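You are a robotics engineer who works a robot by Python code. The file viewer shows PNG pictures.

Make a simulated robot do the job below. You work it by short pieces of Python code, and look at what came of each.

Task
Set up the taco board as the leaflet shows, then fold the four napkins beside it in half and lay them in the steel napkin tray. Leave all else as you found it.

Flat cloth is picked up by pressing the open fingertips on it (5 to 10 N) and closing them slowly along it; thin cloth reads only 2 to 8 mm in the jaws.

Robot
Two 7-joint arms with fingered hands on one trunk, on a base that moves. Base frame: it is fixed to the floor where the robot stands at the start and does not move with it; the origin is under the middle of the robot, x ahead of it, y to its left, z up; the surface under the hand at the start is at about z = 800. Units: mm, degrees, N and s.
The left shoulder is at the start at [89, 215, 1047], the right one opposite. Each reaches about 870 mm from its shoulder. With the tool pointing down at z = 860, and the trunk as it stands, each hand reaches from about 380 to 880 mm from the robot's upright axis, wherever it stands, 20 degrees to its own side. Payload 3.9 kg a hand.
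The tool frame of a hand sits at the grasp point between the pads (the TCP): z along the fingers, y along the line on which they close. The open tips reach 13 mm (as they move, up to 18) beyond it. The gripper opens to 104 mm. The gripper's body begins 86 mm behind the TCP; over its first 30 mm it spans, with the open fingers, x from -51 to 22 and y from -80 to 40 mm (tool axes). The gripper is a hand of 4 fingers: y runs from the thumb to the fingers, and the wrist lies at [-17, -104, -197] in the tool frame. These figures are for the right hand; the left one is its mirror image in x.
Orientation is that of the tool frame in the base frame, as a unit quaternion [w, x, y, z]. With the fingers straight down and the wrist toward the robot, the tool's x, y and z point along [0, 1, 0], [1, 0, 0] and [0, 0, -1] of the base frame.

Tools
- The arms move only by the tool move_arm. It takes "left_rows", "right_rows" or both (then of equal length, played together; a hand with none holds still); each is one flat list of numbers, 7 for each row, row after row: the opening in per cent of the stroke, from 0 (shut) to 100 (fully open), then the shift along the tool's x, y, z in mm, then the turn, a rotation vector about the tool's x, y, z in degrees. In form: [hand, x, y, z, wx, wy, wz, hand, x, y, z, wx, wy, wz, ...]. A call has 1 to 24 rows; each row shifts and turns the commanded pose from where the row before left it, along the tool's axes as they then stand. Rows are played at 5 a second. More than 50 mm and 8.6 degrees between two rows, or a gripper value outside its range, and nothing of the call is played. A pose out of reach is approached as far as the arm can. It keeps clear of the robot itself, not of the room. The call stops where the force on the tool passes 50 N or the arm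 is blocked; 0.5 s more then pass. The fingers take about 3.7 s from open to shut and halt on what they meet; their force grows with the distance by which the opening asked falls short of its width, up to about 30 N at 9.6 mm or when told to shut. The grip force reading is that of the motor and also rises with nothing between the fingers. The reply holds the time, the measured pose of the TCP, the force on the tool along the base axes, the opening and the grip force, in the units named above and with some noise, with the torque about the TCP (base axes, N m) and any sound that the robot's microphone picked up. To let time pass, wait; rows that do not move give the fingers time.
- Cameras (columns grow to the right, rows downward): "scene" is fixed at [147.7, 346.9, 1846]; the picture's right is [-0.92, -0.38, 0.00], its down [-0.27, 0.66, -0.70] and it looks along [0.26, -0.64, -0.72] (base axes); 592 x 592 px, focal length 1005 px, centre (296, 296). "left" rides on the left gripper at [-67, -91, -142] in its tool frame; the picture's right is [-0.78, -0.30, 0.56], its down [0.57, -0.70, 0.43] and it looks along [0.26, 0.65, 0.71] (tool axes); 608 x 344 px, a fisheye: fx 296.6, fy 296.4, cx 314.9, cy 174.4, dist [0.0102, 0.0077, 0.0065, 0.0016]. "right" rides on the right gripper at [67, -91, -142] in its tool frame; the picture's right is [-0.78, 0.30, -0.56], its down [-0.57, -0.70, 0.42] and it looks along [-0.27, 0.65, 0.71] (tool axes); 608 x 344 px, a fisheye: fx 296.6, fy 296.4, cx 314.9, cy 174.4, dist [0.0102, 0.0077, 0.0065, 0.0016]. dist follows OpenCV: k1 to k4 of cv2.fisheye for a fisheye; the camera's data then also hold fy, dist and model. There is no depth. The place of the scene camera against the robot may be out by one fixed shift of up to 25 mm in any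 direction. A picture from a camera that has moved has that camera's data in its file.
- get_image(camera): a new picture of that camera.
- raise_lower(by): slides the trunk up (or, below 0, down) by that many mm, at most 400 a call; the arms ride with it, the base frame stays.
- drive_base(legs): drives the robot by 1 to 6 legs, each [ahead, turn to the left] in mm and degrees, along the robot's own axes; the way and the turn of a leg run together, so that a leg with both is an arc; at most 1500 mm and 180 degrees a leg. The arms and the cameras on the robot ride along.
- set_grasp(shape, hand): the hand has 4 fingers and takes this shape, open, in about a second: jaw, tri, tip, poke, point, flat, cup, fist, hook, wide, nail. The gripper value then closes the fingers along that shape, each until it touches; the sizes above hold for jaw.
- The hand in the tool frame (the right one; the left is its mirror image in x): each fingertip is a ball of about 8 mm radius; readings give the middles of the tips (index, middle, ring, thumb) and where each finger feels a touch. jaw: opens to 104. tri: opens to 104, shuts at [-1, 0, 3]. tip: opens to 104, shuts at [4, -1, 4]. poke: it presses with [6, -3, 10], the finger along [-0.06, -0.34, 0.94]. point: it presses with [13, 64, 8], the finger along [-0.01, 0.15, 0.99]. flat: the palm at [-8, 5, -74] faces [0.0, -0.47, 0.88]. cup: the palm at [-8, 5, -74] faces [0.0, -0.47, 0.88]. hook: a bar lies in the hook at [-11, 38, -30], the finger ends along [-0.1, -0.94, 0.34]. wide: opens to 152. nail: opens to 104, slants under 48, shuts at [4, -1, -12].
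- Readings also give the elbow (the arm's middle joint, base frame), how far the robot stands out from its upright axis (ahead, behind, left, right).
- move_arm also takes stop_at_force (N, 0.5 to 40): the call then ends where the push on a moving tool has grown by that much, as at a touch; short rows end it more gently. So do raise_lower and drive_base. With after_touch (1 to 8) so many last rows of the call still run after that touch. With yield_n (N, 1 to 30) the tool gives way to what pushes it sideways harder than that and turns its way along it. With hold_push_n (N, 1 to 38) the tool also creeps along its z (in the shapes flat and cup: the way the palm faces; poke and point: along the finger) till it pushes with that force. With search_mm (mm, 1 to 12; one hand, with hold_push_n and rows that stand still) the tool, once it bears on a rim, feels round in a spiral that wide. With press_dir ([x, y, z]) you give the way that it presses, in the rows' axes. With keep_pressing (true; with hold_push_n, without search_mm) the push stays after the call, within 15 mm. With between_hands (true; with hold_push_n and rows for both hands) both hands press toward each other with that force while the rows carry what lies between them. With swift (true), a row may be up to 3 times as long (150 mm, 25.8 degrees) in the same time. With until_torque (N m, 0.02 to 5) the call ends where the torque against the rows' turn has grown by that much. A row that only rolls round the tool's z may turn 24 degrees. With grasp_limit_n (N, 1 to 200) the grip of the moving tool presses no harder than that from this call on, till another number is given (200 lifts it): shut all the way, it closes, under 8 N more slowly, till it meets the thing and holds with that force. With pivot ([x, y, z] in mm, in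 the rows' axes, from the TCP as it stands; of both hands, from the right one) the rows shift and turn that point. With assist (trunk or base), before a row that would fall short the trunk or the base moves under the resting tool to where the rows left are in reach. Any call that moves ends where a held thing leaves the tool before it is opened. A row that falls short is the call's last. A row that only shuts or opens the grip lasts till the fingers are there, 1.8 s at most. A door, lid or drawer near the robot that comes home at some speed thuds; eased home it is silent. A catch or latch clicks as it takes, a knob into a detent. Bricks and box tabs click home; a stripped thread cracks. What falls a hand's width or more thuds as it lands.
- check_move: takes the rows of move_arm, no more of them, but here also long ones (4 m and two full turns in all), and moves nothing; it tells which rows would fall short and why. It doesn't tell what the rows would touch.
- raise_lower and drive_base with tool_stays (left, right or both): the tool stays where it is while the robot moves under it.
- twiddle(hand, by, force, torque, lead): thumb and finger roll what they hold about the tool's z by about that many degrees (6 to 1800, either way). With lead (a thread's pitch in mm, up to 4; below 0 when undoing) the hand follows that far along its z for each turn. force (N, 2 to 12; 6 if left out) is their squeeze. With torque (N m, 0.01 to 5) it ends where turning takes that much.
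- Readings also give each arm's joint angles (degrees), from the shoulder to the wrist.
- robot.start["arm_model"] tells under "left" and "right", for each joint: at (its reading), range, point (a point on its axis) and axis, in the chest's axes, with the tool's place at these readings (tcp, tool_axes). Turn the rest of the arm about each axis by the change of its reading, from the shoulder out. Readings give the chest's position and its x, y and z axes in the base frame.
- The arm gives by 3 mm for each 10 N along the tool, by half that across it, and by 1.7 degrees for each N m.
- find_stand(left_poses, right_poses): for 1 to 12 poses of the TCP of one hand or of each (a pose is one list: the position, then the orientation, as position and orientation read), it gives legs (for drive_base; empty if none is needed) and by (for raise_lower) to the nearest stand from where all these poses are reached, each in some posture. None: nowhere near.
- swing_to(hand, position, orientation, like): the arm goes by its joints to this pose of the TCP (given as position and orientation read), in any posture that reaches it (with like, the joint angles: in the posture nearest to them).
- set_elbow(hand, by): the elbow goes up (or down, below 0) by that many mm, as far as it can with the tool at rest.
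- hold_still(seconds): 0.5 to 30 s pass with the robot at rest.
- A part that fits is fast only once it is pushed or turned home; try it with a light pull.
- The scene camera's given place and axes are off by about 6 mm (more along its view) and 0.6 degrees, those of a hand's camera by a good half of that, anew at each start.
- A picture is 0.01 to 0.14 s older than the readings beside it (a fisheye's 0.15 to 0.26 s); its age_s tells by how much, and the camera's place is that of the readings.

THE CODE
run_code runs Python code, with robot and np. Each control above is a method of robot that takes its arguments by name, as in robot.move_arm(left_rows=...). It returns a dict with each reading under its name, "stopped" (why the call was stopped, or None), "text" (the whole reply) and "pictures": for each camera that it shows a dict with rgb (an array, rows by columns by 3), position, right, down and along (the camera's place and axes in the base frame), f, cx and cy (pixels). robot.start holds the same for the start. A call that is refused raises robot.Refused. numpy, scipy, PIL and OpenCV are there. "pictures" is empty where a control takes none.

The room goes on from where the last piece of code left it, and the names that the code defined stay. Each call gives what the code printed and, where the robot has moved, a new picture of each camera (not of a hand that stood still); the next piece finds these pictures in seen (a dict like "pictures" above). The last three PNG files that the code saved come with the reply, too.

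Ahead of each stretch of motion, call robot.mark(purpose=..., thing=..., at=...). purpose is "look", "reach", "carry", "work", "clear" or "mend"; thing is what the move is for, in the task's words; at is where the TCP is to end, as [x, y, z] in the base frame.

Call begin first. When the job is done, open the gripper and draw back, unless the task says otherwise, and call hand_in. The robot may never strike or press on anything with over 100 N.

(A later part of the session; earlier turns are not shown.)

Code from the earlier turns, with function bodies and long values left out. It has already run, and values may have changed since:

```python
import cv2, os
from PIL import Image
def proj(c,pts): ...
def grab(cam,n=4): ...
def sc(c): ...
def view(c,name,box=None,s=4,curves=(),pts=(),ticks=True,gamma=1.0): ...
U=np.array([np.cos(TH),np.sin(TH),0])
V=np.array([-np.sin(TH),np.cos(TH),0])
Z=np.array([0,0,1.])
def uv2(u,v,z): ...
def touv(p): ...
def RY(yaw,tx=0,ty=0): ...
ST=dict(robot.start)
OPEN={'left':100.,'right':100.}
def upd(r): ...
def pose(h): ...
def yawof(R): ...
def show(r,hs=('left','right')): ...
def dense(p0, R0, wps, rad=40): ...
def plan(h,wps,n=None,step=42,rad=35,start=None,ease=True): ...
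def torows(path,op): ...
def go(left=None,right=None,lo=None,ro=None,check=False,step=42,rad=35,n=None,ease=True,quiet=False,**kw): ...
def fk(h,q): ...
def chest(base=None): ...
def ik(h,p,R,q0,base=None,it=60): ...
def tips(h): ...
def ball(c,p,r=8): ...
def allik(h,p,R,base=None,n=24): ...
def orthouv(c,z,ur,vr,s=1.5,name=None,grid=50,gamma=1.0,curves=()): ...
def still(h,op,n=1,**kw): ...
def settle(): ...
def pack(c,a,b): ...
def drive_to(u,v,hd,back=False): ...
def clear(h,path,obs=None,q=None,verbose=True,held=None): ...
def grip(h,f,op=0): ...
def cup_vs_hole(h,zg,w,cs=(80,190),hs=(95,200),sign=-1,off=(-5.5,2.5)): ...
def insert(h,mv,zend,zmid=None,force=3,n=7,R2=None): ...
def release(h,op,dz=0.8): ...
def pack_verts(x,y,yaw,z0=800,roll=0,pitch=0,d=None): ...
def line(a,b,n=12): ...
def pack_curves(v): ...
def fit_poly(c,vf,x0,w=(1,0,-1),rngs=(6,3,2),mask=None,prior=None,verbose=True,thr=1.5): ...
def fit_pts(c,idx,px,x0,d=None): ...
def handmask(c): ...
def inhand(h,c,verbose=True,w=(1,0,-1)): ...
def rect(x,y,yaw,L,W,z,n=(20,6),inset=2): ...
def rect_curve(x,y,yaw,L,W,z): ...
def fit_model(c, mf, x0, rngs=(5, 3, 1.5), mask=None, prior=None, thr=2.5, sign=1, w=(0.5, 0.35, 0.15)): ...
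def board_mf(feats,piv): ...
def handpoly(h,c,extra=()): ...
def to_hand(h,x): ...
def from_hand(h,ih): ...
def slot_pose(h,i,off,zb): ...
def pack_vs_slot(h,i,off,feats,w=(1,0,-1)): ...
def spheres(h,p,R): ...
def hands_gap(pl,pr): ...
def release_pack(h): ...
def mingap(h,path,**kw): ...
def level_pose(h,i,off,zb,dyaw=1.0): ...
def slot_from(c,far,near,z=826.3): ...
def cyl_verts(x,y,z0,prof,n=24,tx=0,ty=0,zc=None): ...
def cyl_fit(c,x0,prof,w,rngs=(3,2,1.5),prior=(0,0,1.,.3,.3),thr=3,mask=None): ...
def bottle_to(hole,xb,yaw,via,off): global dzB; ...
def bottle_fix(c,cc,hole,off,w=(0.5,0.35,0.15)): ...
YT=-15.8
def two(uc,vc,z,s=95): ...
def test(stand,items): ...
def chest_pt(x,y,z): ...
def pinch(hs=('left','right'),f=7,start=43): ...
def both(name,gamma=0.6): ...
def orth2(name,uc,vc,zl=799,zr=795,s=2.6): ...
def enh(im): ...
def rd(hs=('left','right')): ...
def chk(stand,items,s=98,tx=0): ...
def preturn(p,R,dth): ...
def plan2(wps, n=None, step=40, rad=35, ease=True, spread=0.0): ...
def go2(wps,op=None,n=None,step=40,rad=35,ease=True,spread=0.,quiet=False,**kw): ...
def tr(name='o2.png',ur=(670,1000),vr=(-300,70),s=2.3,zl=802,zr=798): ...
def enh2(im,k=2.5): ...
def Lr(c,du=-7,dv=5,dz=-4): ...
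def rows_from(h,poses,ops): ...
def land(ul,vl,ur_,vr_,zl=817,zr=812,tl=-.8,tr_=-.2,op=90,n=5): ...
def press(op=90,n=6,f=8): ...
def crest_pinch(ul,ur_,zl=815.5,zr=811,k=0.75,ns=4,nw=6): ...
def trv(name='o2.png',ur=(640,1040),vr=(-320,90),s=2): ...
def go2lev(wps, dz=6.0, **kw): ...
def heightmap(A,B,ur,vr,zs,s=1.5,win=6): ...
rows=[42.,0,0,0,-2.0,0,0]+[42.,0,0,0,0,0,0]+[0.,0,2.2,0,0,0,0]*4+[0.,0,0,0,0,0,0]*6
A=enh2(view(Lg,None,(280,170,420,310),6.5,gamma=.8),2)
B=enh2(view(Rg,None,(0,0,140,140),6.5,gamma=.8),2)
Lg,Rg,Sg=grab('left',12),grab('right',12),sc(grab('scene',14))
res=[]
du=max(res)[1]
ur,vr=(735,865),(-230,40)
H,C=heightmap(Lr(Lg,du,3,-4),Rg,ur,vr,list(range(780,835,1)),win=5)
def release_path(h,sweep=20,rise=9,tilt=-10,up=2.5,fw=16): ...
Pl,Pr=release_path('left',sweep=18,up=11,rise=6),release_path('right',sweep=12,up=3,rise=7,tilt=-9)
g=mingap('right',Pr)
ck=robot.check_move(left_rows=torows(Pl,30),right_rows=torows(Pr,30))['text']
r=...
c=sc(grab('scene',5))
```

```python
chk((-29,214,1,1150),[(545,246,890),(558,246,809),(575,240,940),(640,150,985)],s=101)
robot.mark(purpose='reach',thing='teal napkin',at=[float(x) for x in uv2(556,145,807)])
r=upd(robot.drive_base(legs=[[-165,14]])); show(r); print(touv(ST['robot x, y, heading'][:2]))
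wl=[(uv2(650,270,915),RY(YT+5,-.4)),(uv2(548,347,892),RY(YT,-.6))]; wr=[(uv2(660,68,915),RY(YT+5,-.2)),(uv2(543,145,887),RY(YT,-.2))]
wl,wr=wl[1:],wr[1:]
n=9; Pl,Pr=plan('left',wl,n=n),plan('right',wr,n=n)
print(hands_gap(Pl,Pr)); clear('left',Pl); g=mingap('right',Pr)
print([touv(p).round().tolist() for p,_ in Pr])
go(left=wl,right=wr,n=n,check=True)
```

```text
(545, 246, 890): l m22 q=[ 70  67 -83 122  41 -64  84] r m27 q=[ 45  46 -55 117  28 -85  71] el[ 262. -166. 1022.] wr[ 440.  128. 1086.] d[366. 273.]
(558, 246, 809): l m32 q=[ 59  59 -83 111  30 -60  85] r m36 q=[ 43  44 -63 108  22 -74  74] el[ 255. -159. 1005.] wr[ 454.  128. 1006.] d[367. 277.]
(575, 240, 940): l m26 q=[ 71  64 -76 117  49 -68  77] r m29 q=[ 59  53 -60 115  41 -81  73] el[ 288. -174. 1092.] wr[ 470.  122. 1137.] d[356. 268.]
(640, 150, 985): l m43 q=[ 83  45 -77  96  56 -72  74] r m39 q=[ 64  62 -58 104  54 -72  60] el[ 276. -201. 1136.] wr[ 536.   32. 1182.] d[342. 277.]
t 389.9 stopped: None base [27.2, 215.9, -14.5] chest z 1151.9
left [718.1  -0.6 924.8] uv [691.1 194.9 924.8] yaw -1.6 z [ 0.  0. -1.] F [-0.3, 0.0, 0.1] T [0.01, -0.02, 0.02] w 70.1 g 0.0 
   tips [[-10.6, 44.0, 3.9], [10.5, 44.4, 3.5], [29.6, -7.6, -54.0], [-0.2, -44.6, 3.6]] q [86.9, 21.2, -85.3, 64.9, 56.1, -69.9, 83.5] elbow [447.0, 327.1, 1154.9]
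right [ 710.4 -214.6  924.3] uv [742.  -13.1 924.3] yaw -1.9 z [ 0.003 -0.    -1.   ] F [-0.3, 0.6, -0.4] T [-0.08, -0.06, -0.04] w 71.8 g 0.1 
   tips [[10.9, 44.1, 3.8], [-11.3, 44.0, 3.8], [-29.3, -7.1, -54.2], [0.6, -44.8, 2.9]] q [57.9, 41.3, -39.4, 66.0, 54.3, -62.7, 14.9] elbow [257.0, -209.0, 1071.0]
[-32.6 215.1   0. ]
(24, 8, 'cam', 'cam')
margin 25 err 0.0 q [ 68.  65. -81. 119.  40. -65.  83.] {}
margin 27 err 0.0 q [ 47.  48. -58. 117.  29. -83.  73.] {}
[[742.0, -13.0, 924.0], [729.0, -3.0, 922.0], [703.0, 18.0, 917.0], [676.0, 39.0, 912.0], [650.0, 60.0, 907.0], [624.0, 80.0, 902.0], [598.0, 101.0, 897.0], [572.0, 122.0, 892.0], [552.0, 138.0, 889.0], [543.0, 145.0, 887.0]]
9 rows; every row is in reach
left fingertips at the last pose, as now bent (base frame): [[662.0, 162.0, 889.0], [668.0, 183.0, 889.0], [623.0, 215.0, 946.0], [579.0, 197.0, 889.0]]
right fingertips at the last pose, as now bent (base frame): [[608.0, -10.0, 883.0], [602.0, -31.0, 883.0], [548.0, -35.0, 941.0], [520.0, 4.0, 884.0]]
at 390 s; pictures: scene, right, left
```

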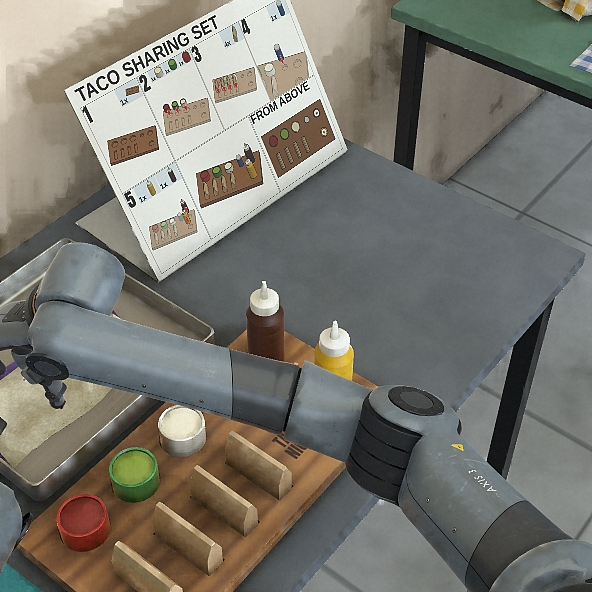

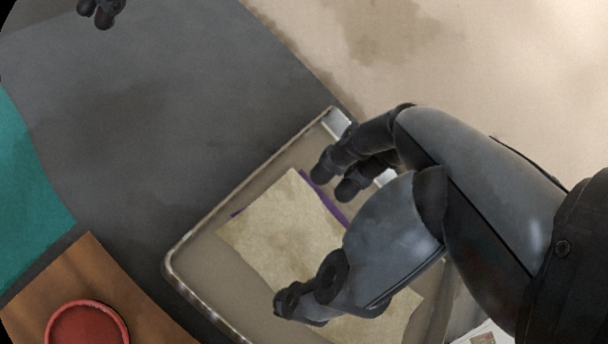

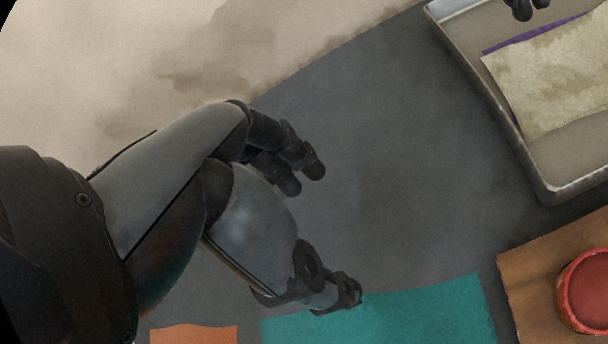

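```python
Rg=grab('right',8); Image.fromarray(enh2(view(Rg,None,(190,150,350,320),6,gamma=.8),2)).save('a.png')
r=go(left=wl,right=wr,n=n,lo=90,ro=90)
settle()
both('now.png'); Lg,Rg=orth2('o2.png',538,246)
```

```text
t 392.2 stopped: None base [27.1, 215.9, -14.4] chest z 1152.2
left [621.9 184.9 892.1] uv [548.1 347.2 892.1] yaw -15.9 z [ 0.008 -0.007 -1.   ] F [-0.1, -0.1, -0.2] T [0.01, -0.02, 0.03] w 93.0 g 0.0 
   tips [[-12.3, 53.1, 5.4], [11.6, 56.2, 4.0], [29.6, -7.6, -54.0], [-0.1, -54.7, 2.9]] q [72.3, 65.8, -86.1, 119.7, 41.3, -62.1, 84.7] elbow [415.0, 554.9, 1164.0]
right [562.2  -7.8 887. ] uv [543.1 145.6 887. ] yaw -16.0 z [ 0.002 -0.003 -1.   ] F [-0.6, 0.8, -0.4] T [-0.11, -0.12, -0.06] w 93.4 g 0.0 
   tips [[12.3, 55.3, 4.3], [-10.9, 54.0, 4.1], [-29.3, -7.1, -54.2], [0.0, -55.6, 2.9]] q [38.3, 39.3, -48.2, 115.0, 22.3, -88.1, 64.6] elbow [195.8, -206.1, 987.0]
   left joints allow a turn about the tool's z of : [220.0, -50.0]
   right joints allow a turn about the tool's z of : [40.0, -230.0]
at 393 s; pictures: scene, right, left, a.png, now.png, o2.png
```

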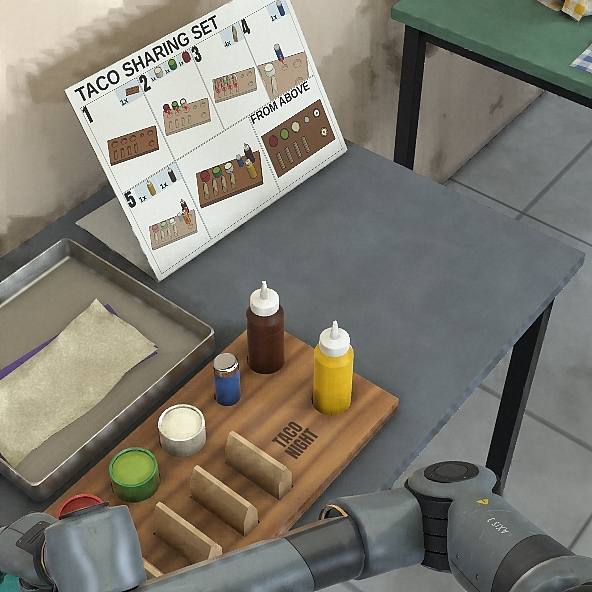

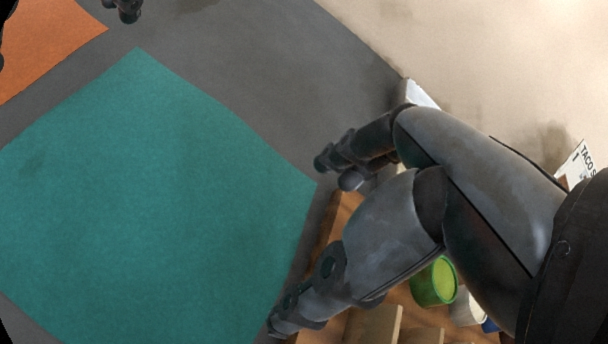

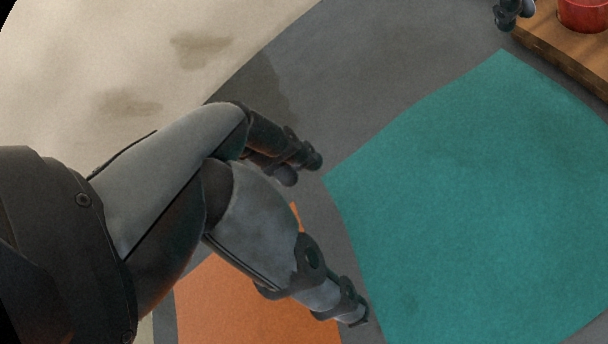

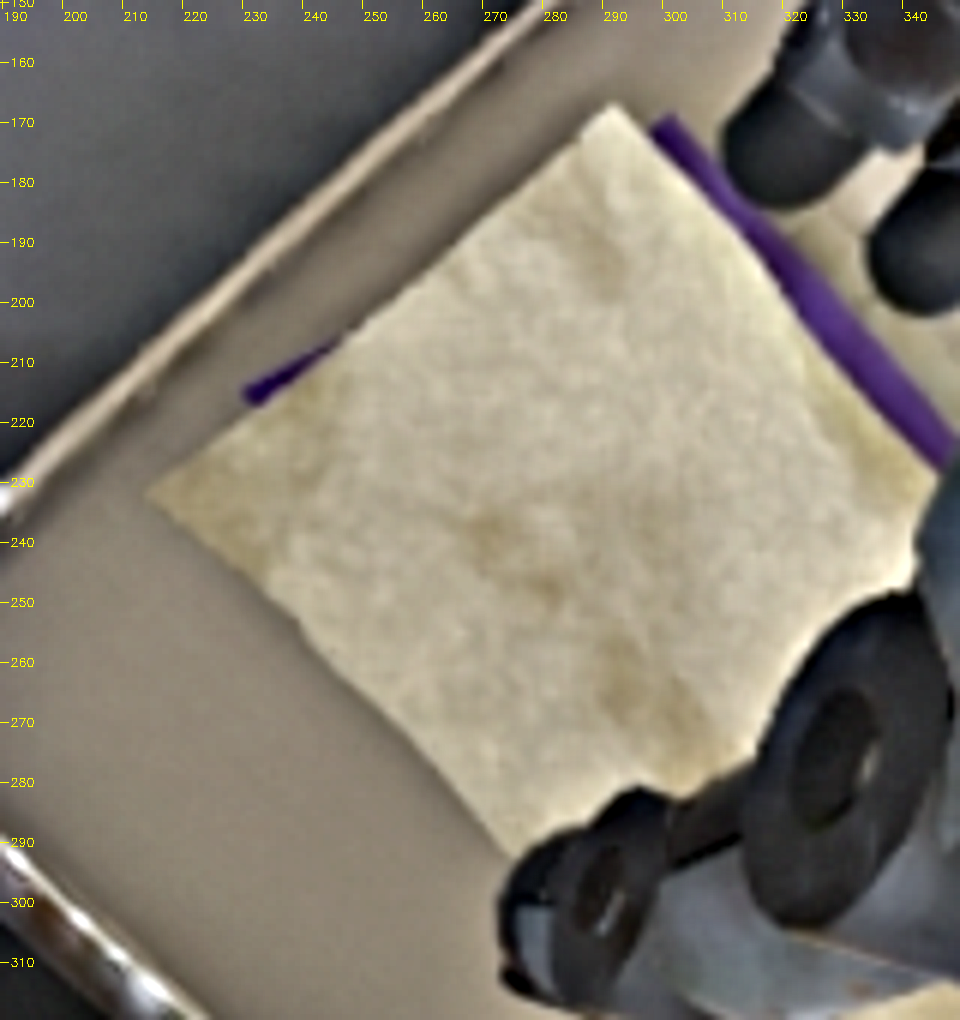

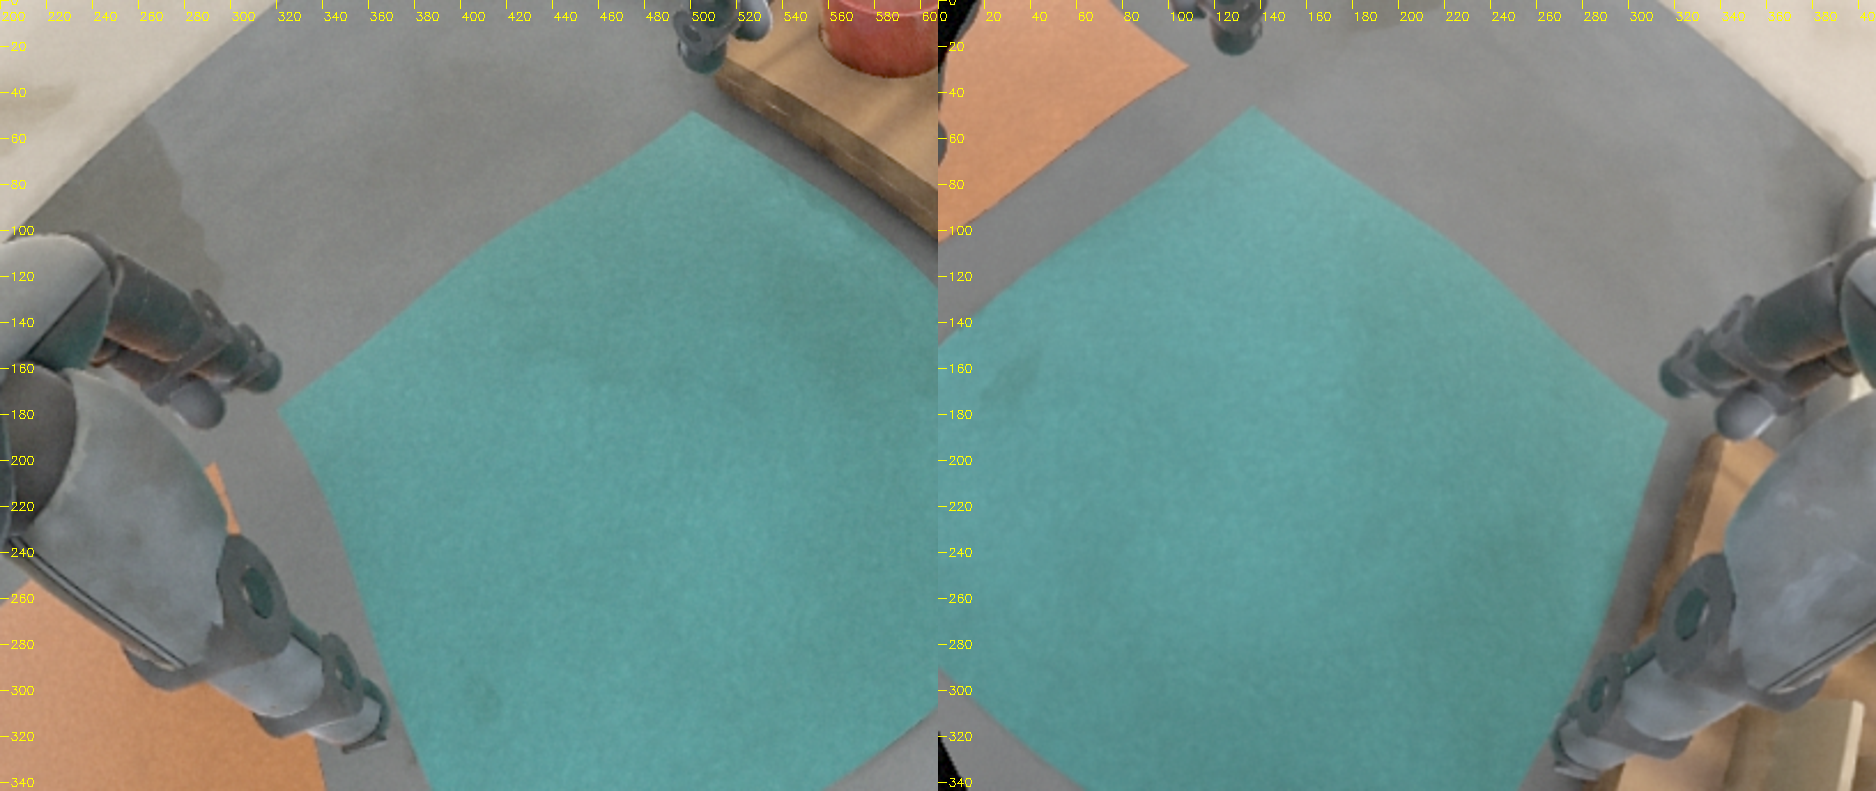

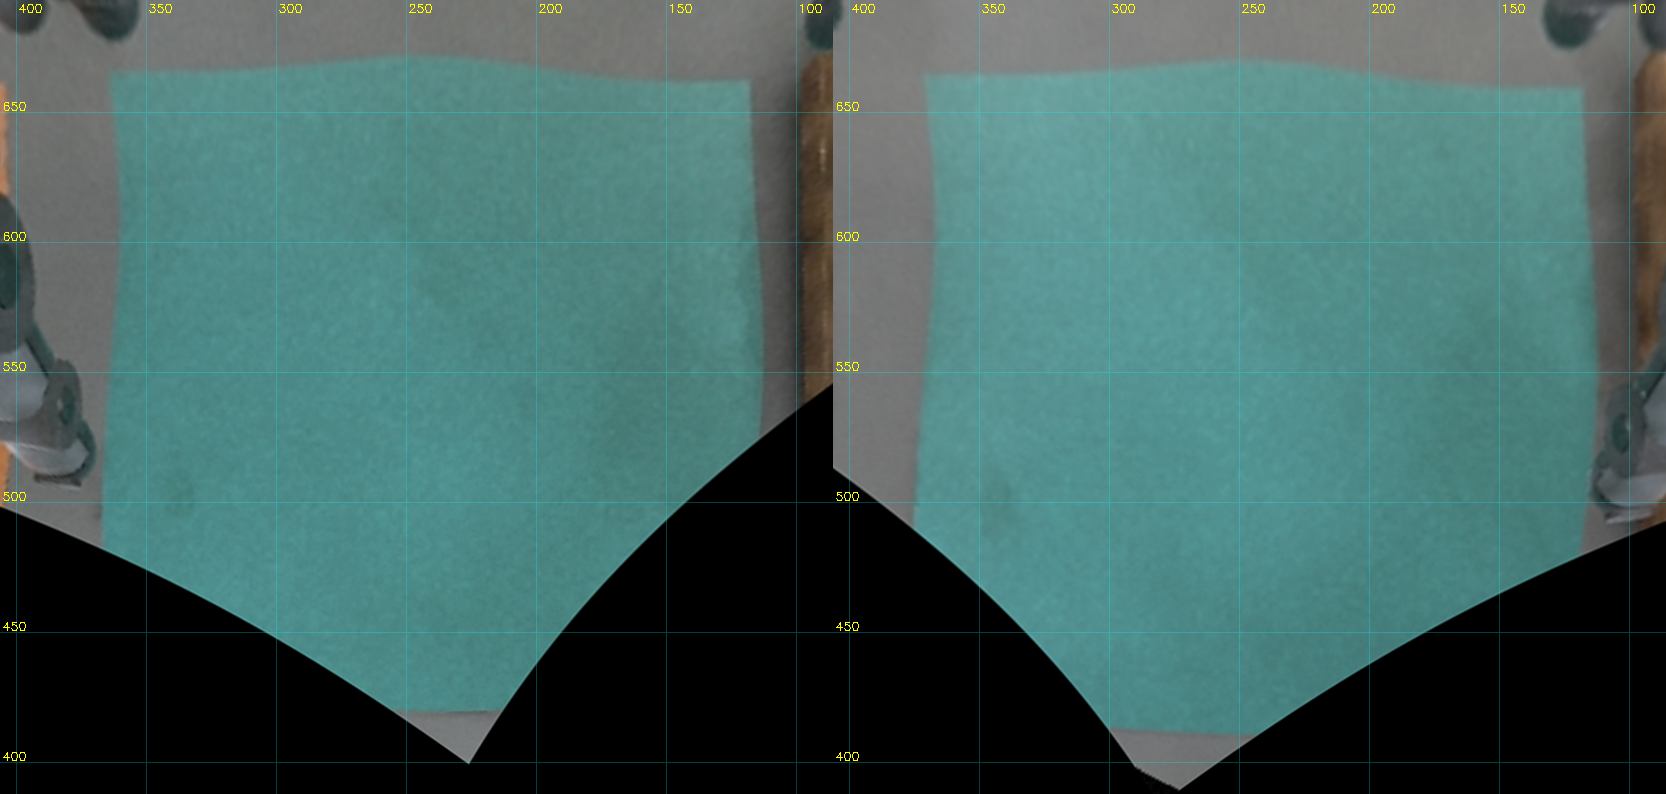

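```python
robot.mark(purpose='reach',thing='teal napkin',at=[float(x) for x in uv2(555,140,807)])
r=go(left=[(uv2(560.5,342,815),RY(YT,-.6))],right=[(uv2(555.5,140,810.5),RY(YT,-.3))],lo=90,ro=90,n=5,quiet=True); rd()
r=press()
if min(ST['left_contact_force'][2],ST['right_contact_force'][2])>5.5:
    robot.mark(purpose='work',thing='teal napkin',at=[float(x) for x in pose('right')[0]])
    r=still(('left','right'),0,1,hold_push_n=8,grasp_limit_n=7); print(r['stopped'],r['time_s']); rd()
both('now.png'); Lg,Rg=orth2('o2.png',538,246)
```

```text
left [561.1 342.4 815. ] [[-12.3, 53.1, 5.4], [11.6, 56.2, 4.0], [29.6, -7.6, -54.0], [-0.1, -54.7, 2.9]] w 93.0 g 0.1 F [0.1, -0.1, 0.1] T [0.02, 0.02, 0.01]
right [555.9 140.  810.1] [[12.3, 55.3, 4.3], [-10.9, 54.0, 4.1], [-29.3, -7.1, -54.2], [0.0, -55.6, 2.9]] w 93.4 g 0.1 F [-0.4, 0.1, 0.2] T [-0.01, -0.04, -0.01]
None []
left [561.4 342.7 811. ] [[-12.3, 53.1, 5.4], [11.4, 54.1, 4.2], [29.6, -7.6, -54.0], [0.7, -56.3, 1.6]] w 91.6 g 0.1 F [-0.4, 1.2, 7.6] T [0.09, 0.05, 0.06]
right [556.1 140.6 807.9] [[12.3, 55.3, 4.3], [-10.6, 54.7, 4.1], [-29.3, -7.1, -54.2], [0.0, -55.6, 2.9]] w 94.4 g 0.1 F [0.0, -0.8, 7.6] T [-0.02, 0.17, -0.05]
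left centre of pressure u,v [-6.4  7.9  0. ]
right centre of pressure u,v [-26.9  -9.    0. ]
stopped in row 1 (right hand): the held thing left the tool; the commanded pose is now the measured one 400.9
left [559.3 341.5 811.8] [[-7.6, 18.0, 2.7], [10.9, 23.1, 2.8], [30.3, -4.3, -65.1], [0.5, -42.3, 4.6]] w 51.9 g 7.2 F [-2.5, 1.1, 3.5] T [0.08, 0.13, 0.02]
right [553.6 141.7 808.9] [[7.1, 6.9, 1.9], [-11.4, 24.2, 1.8], [-29.7, -5.6, -63.2], [0.5, -43.8, 4.5]] w 51.7 g 7.1 F [-1.5, 1.1, 2.3] T [-0.07, 0.06, -0.05]
at 401 s; pictures: scene, right, left, now.png, o2.png
```

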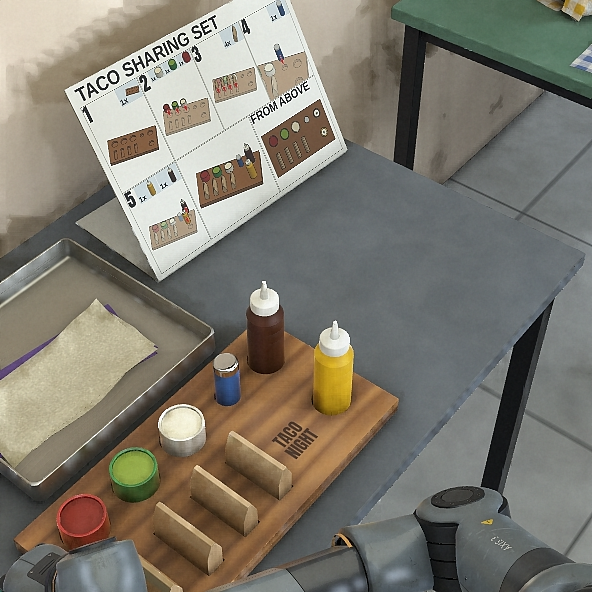

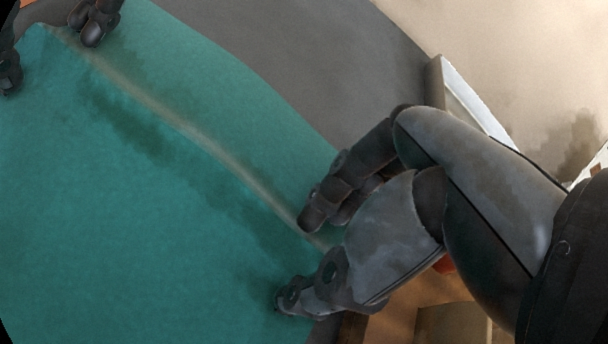

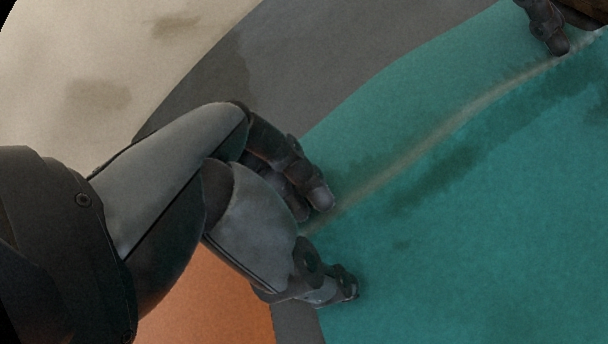

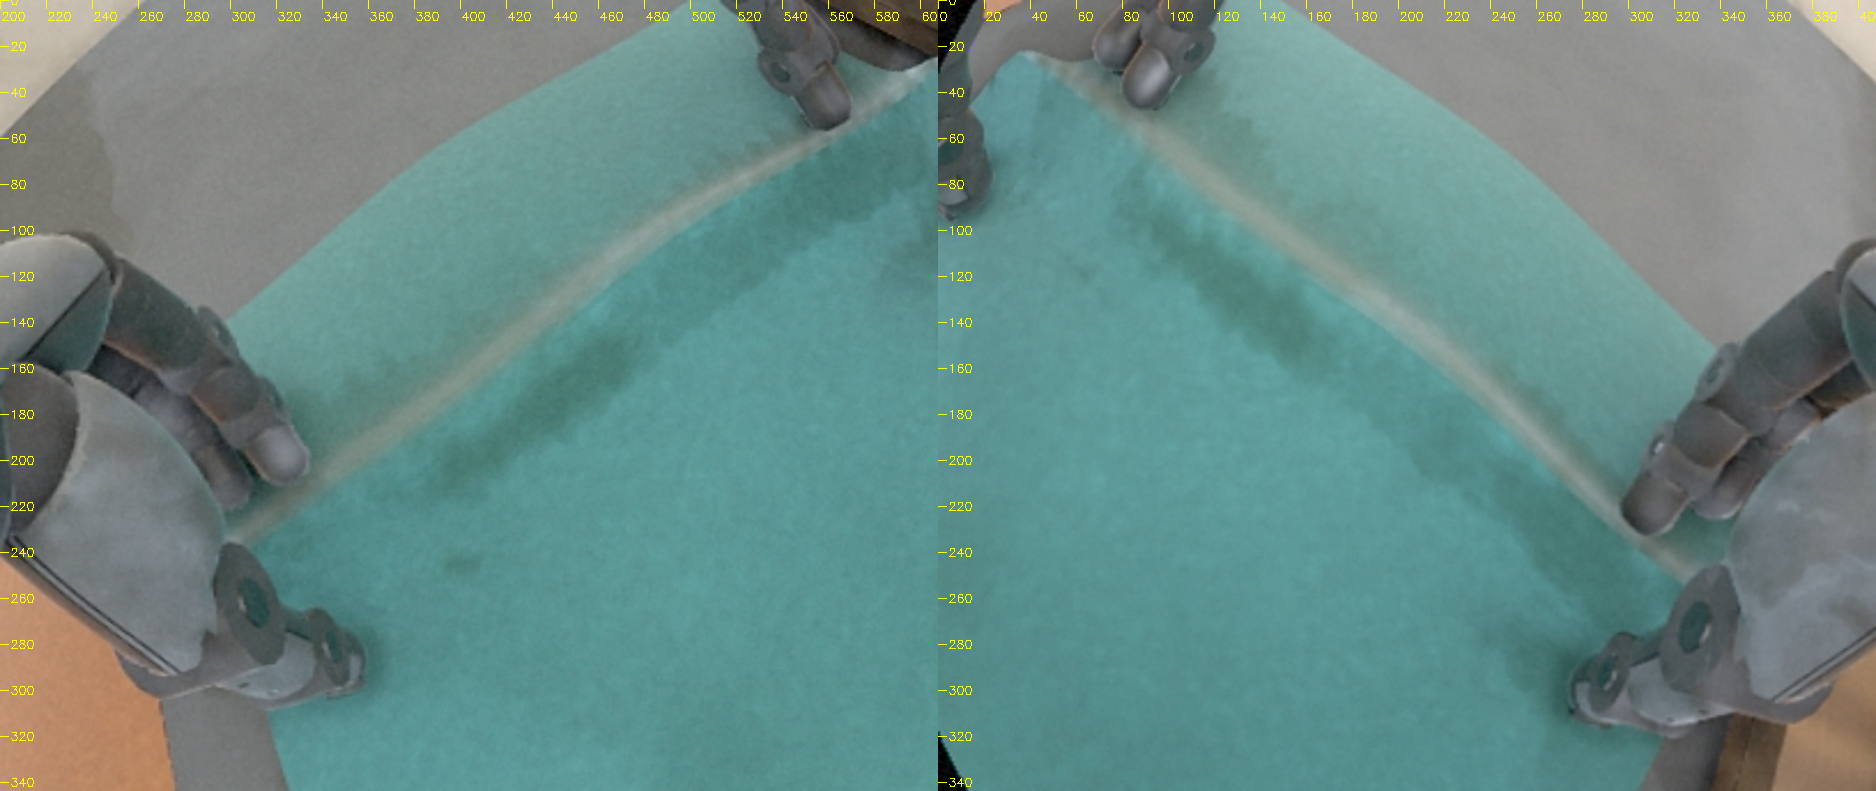

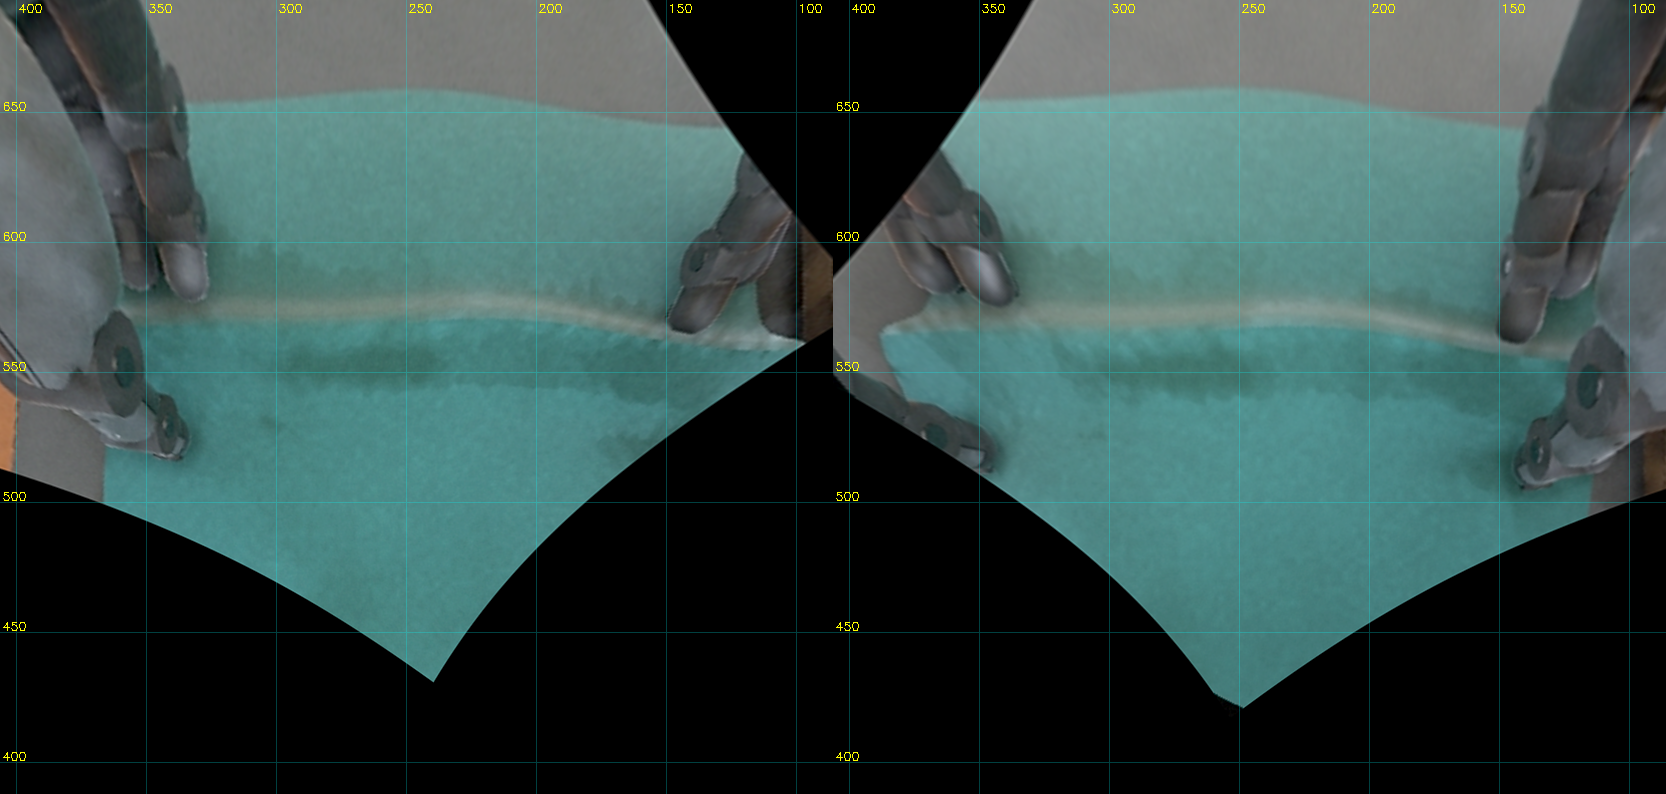

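```python
rd()
Lg,Rg=orth2('o2.png',540,240)
both('b.png')
S=sc(grab('scene',4)); orthouv(S,797,(380,720),(60,420),2.6,name='s.png',gamma=.7)
```

```text
left [559.3 341.5 811.8] [[-7.6, 18.0, 2.7], [10.9, 23.1, 2.8], [30.3, -4.3, -65.1], [0.5, -42.3, 4.6]] w 51.9 g 7.2 F [-2.5, 1.1, 3.5] T [0.08, 0.13, 0.02]
right [553.6 141.7 808.9] [[7.1, 6.9, 1.9], [-11.4, 24.2, 1.8], [-29.7, -5.6, -63.2], [0.5, -43.8, 4.5]] w 51.7 g 7.1 F [-1.5, 1.1, 2.3] T [-0.07, 0.06, -0.05]
at 401 s; pictures: o2.png, b.png, s.png
```

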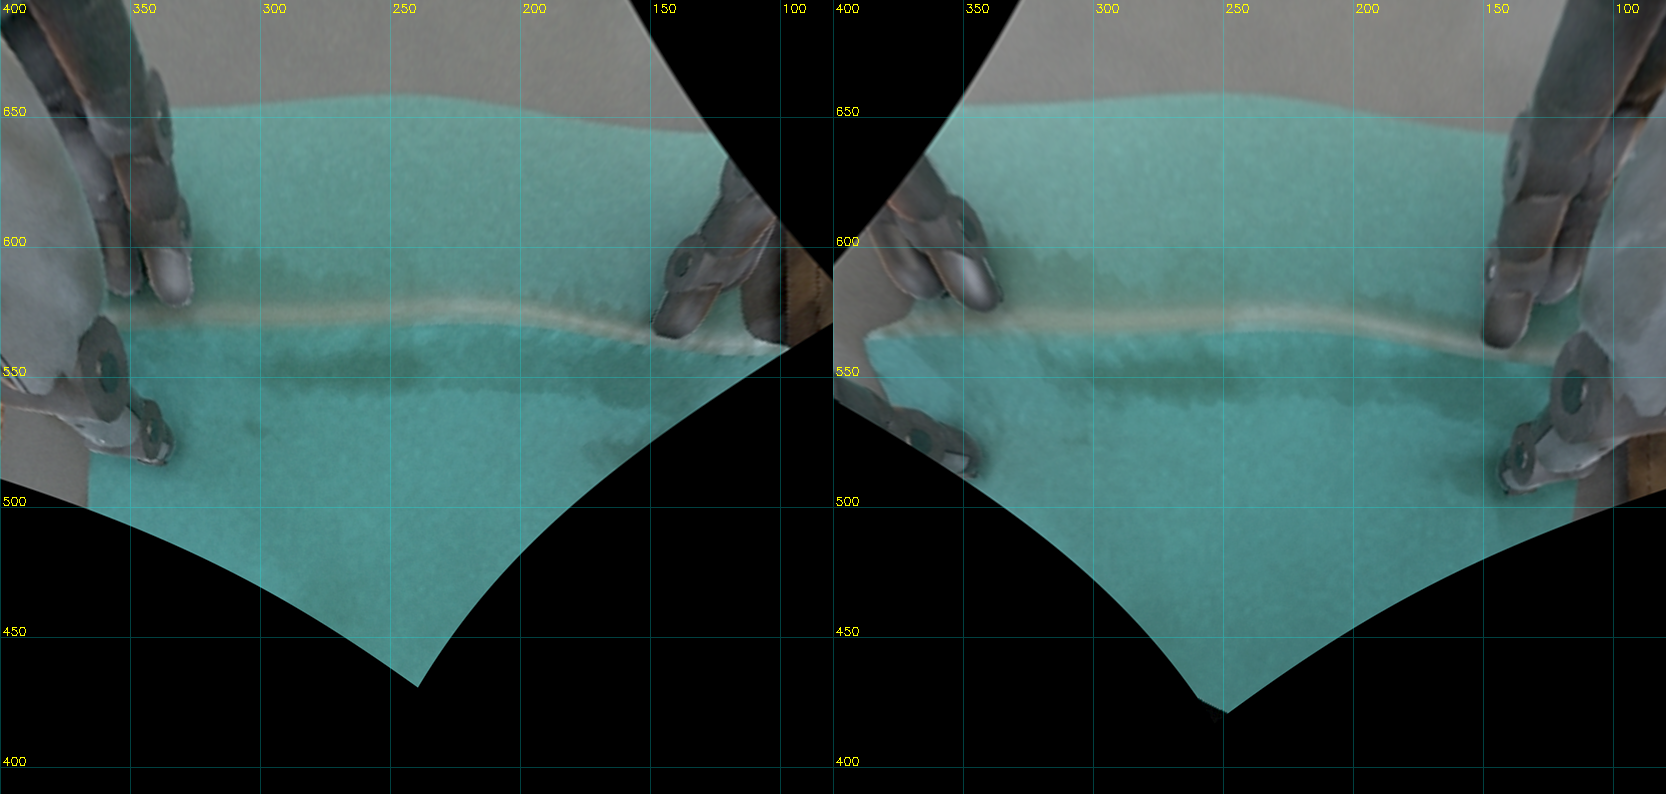

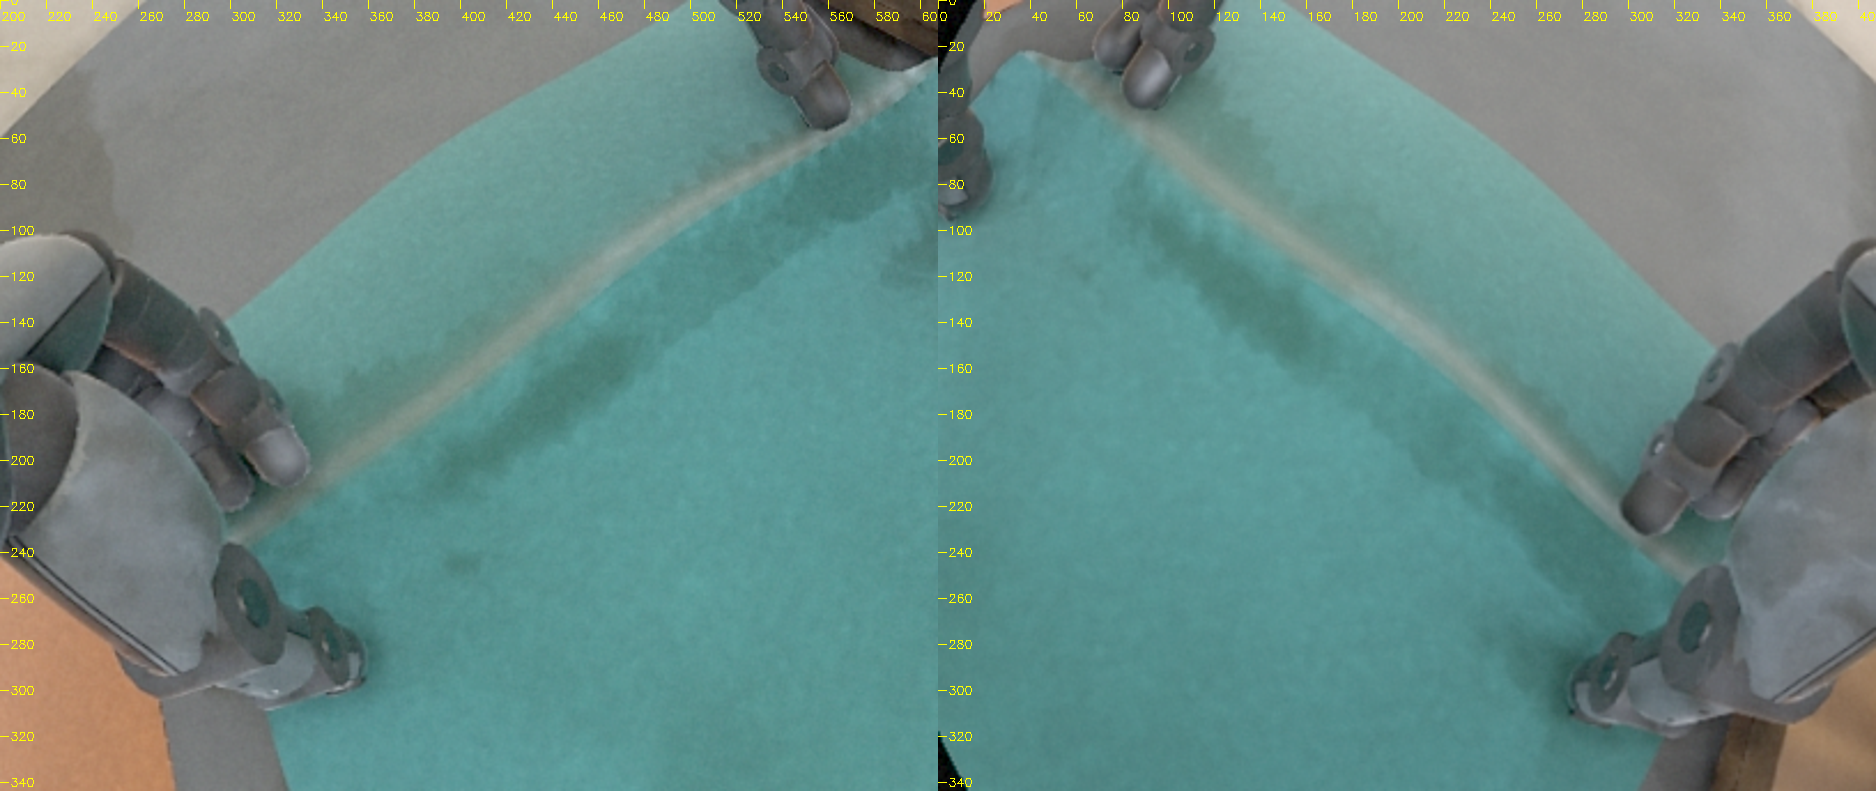

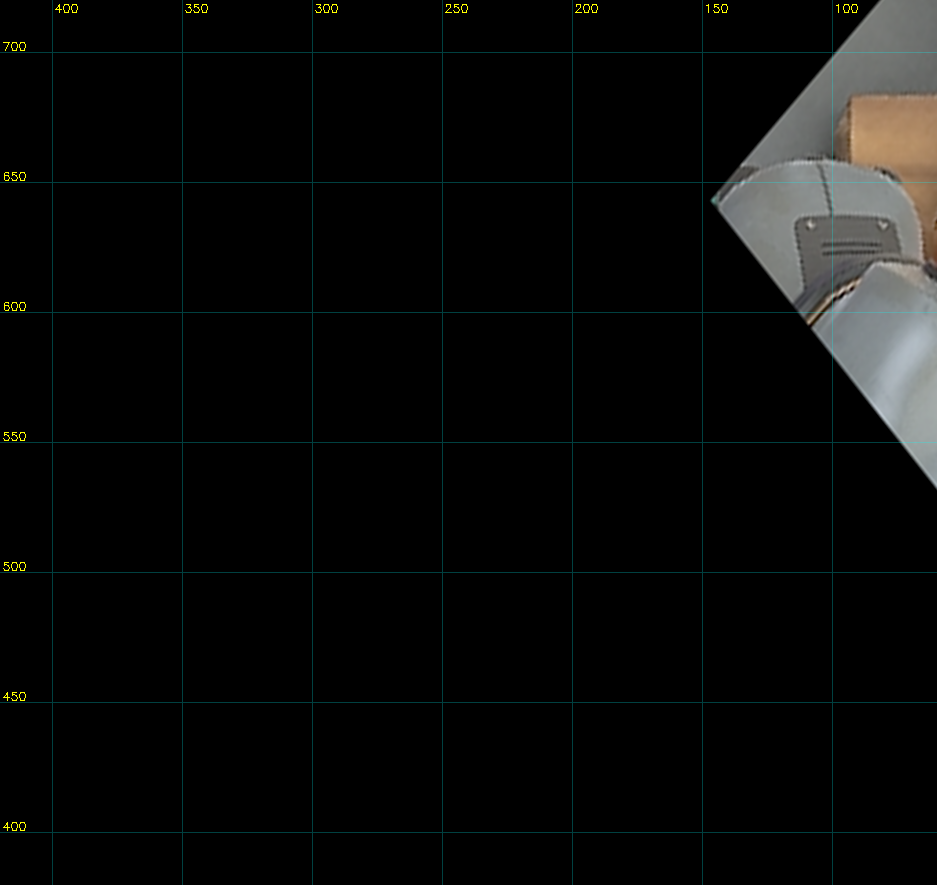

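```python
Lg=grab('left',8); Rg=grab('right',8)
def sideview(c,v0,ur,zr,s=7,gamma=.6):
    us=np.arange(ur[0],ur[1],1/s); zs=np.arange(zr[1],zr[0],-1/s)
    B,A=np.meshgrid(zs,us,indexing='ij'); pts=A[...,None]*U+v0*V+B[...,None]*Z
    uv=proj(c,pts).astype(np.float32); rgb=(255*(c['rgb']/255.)**gamma).astype(np.uint8)
    im=np.ascontiguousarray(cv2.remap(rgb,uv[...,0],uv[...,1],cv2.INTER_CUBIC)); ov=im.copy()
    for x in range(int(np.ceil(ur[0]/10))*10,int(ur[1]),10):
        q=int((x-ur[0])*s); cv2.line(ov,(q,0),(q,im.shape[0]),(255,255,0),1)
    for z in range(int(np.ceil(zr[0]/10))*10,int(zr[1]),10):
        r=int((zr[1]-z)*s); cv2.line(ov,(0,r),(im.shape[1],r),(255,255,0),1)
    im=cv2.addWeighted(im,.8,ov,.2,0)
    for x in range(int(np.ceil(ur[0]/10))*10,int(ur[1]),10): cv2.putText(im,str(x),(int((x-ur[0])*s)+2,12),0,.4,(255,255,0),1)
    for z in range(int(np.ceil(zr[0]/10))*10,int(zr[1]),10): cv2.putText(im,str(z),(2,int((zr[1]-z)*s)-2),0,.4,(255,255,0),1)
    return im
Image.fromarray(np.vstack([sideview(Rg,366,(480,680),(775,835)),sideview(Lg,112,(480,680),(775,835))])).save('sv.png')
view(Rg,'z.png',(0,0,160,110),8,gamma=.6);
```

```text
at 401 s; pictures: sv.png, z.png
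```

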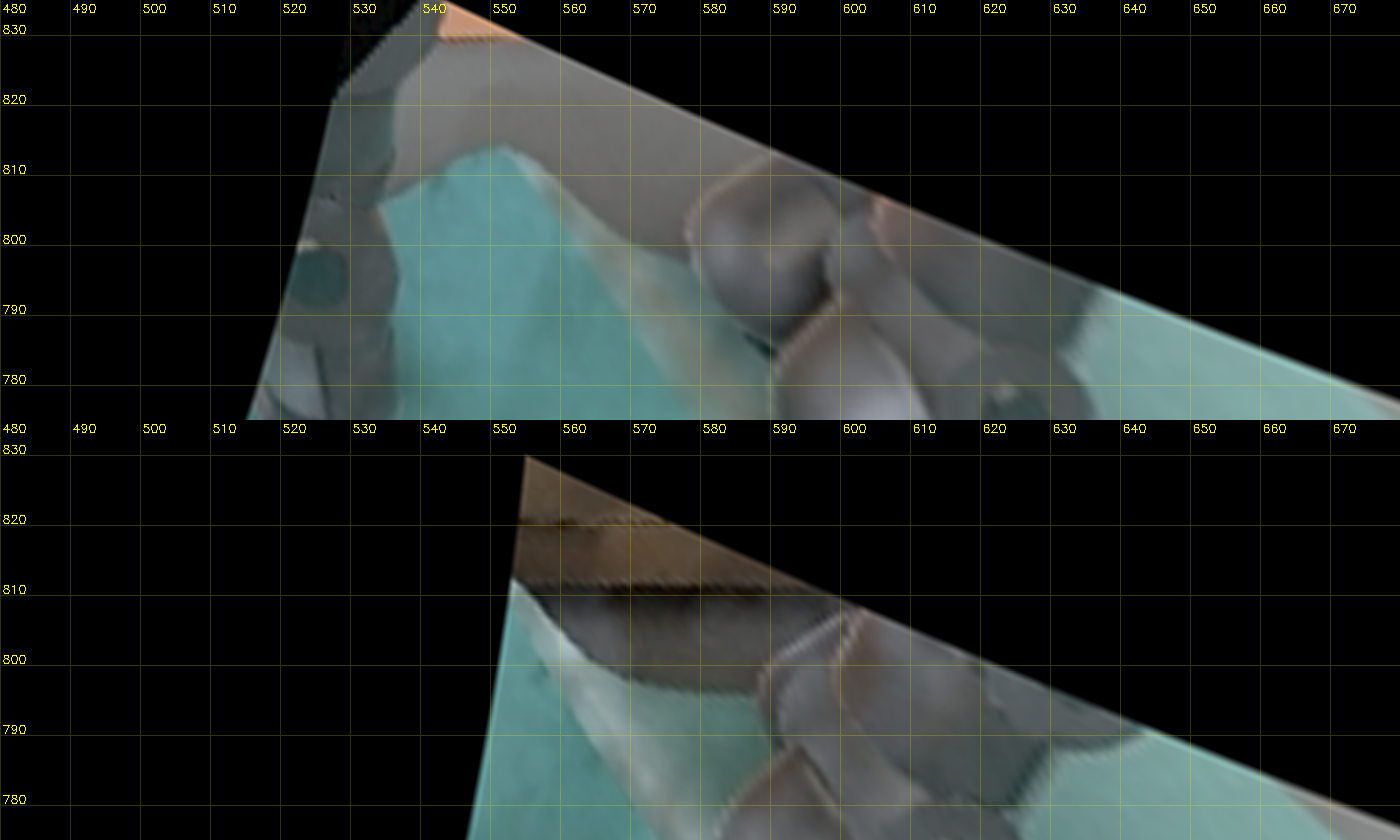

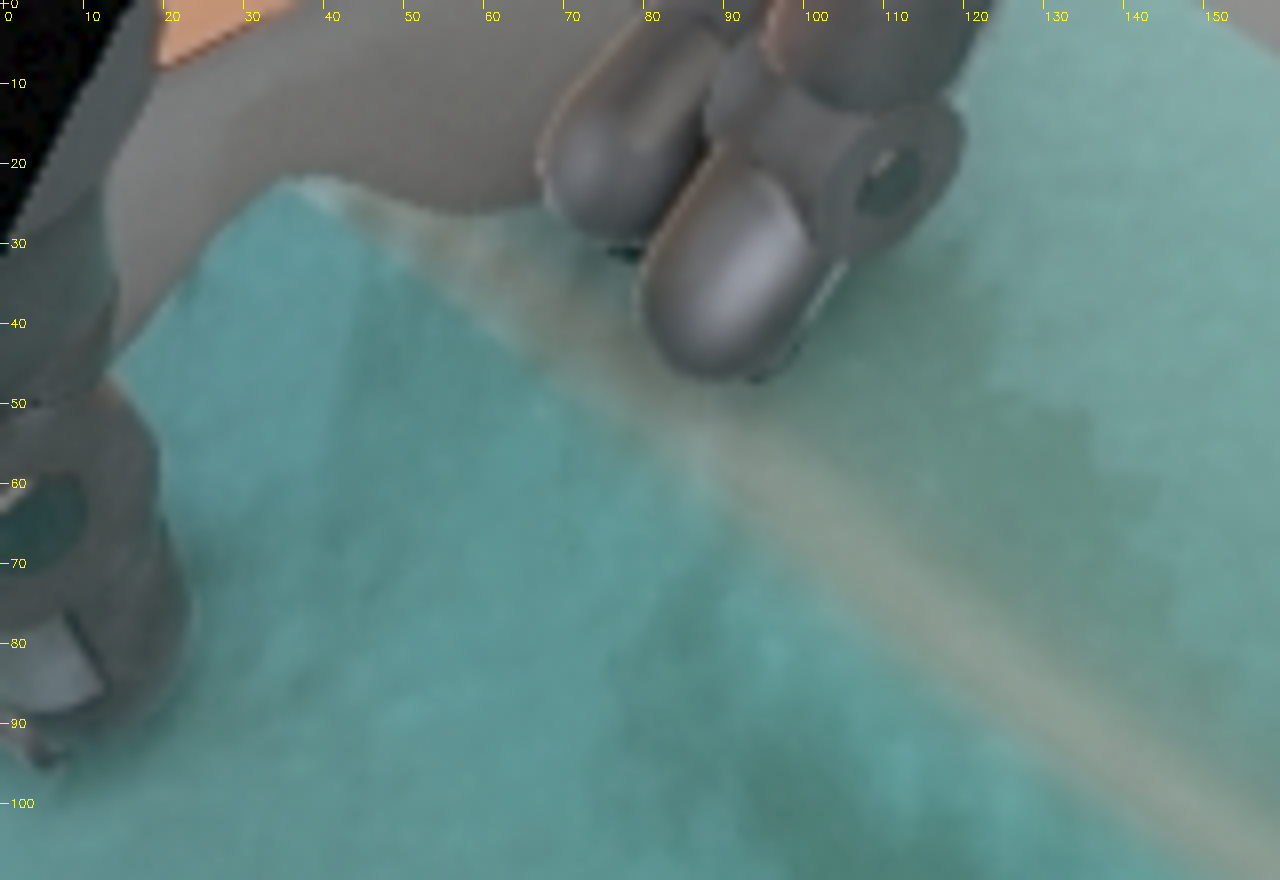

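```python
robot.mark(purpose='work',thing='teal napkin',at=[float(x) for x in pose('left')[0]])
r=upd(robot.move_arm(left_rows=[0.,0,0,0.8,0,0,0]+[0.,0,0,0,0,0,0]*2,right_rows=[0.,0,0,1.8,0,0,0]+[0.,0,0,0,0,0,0]*2,grasp_limit_n=14))
print(r['stopped'],r['time_s']); rd()
Lg,Rg=orth2('o2.png',540,240); both('b.png'); r=robot.get_image(camera='left'); upd(r); rd()
```

```text
None 402.5
left [561.4 341.7 812.9] [[-7.7, 11.9, 3.9], [11.6, 5.9, 6.1], [29.5, -7.2, -54.0], [0.5, -41.6, 3.1]] w 26.0 g 6.4 F [2.6, -0.9, 4.6] T [-0.01, -0.11, -0.04]
right [553.5 142.1 808.5] [[6.2, -5.0, 0.5], [-11.0, 10.4, 3.3], [-30.4, -6.4, -54.7], [-1.2, -30.2, 3.6]] w 14.3 g 14.2 F [-4.6, 1.2, 6.3] T [0.04, 0.17, -0.01]
left [561.4 341.7 812.9] [[-7.7, 11.9, 3.9], [11.6, 5.9, 6.1], [29.5, -7.2, -54.0], [0.5, -41.6, 3.1]] w 26.0 g 6.4 F [2.6, -0.9, 4.6] T [-0.01, -0.11, -0.04]
right [553.5 142.1 808.5] [[6.2, -5.0, 0.5], [-11.0, 10.4, 3.3], [-30.4, -6.4, -54.7], [-1.2, -30.2, 3.6]] w 14.3 g 14.2 F [-4.6, 1.2, 6.3] T [0.04, 0.17, -0.01]
at 403 s; pictures: scene, right, left, o2.png, b.png
```

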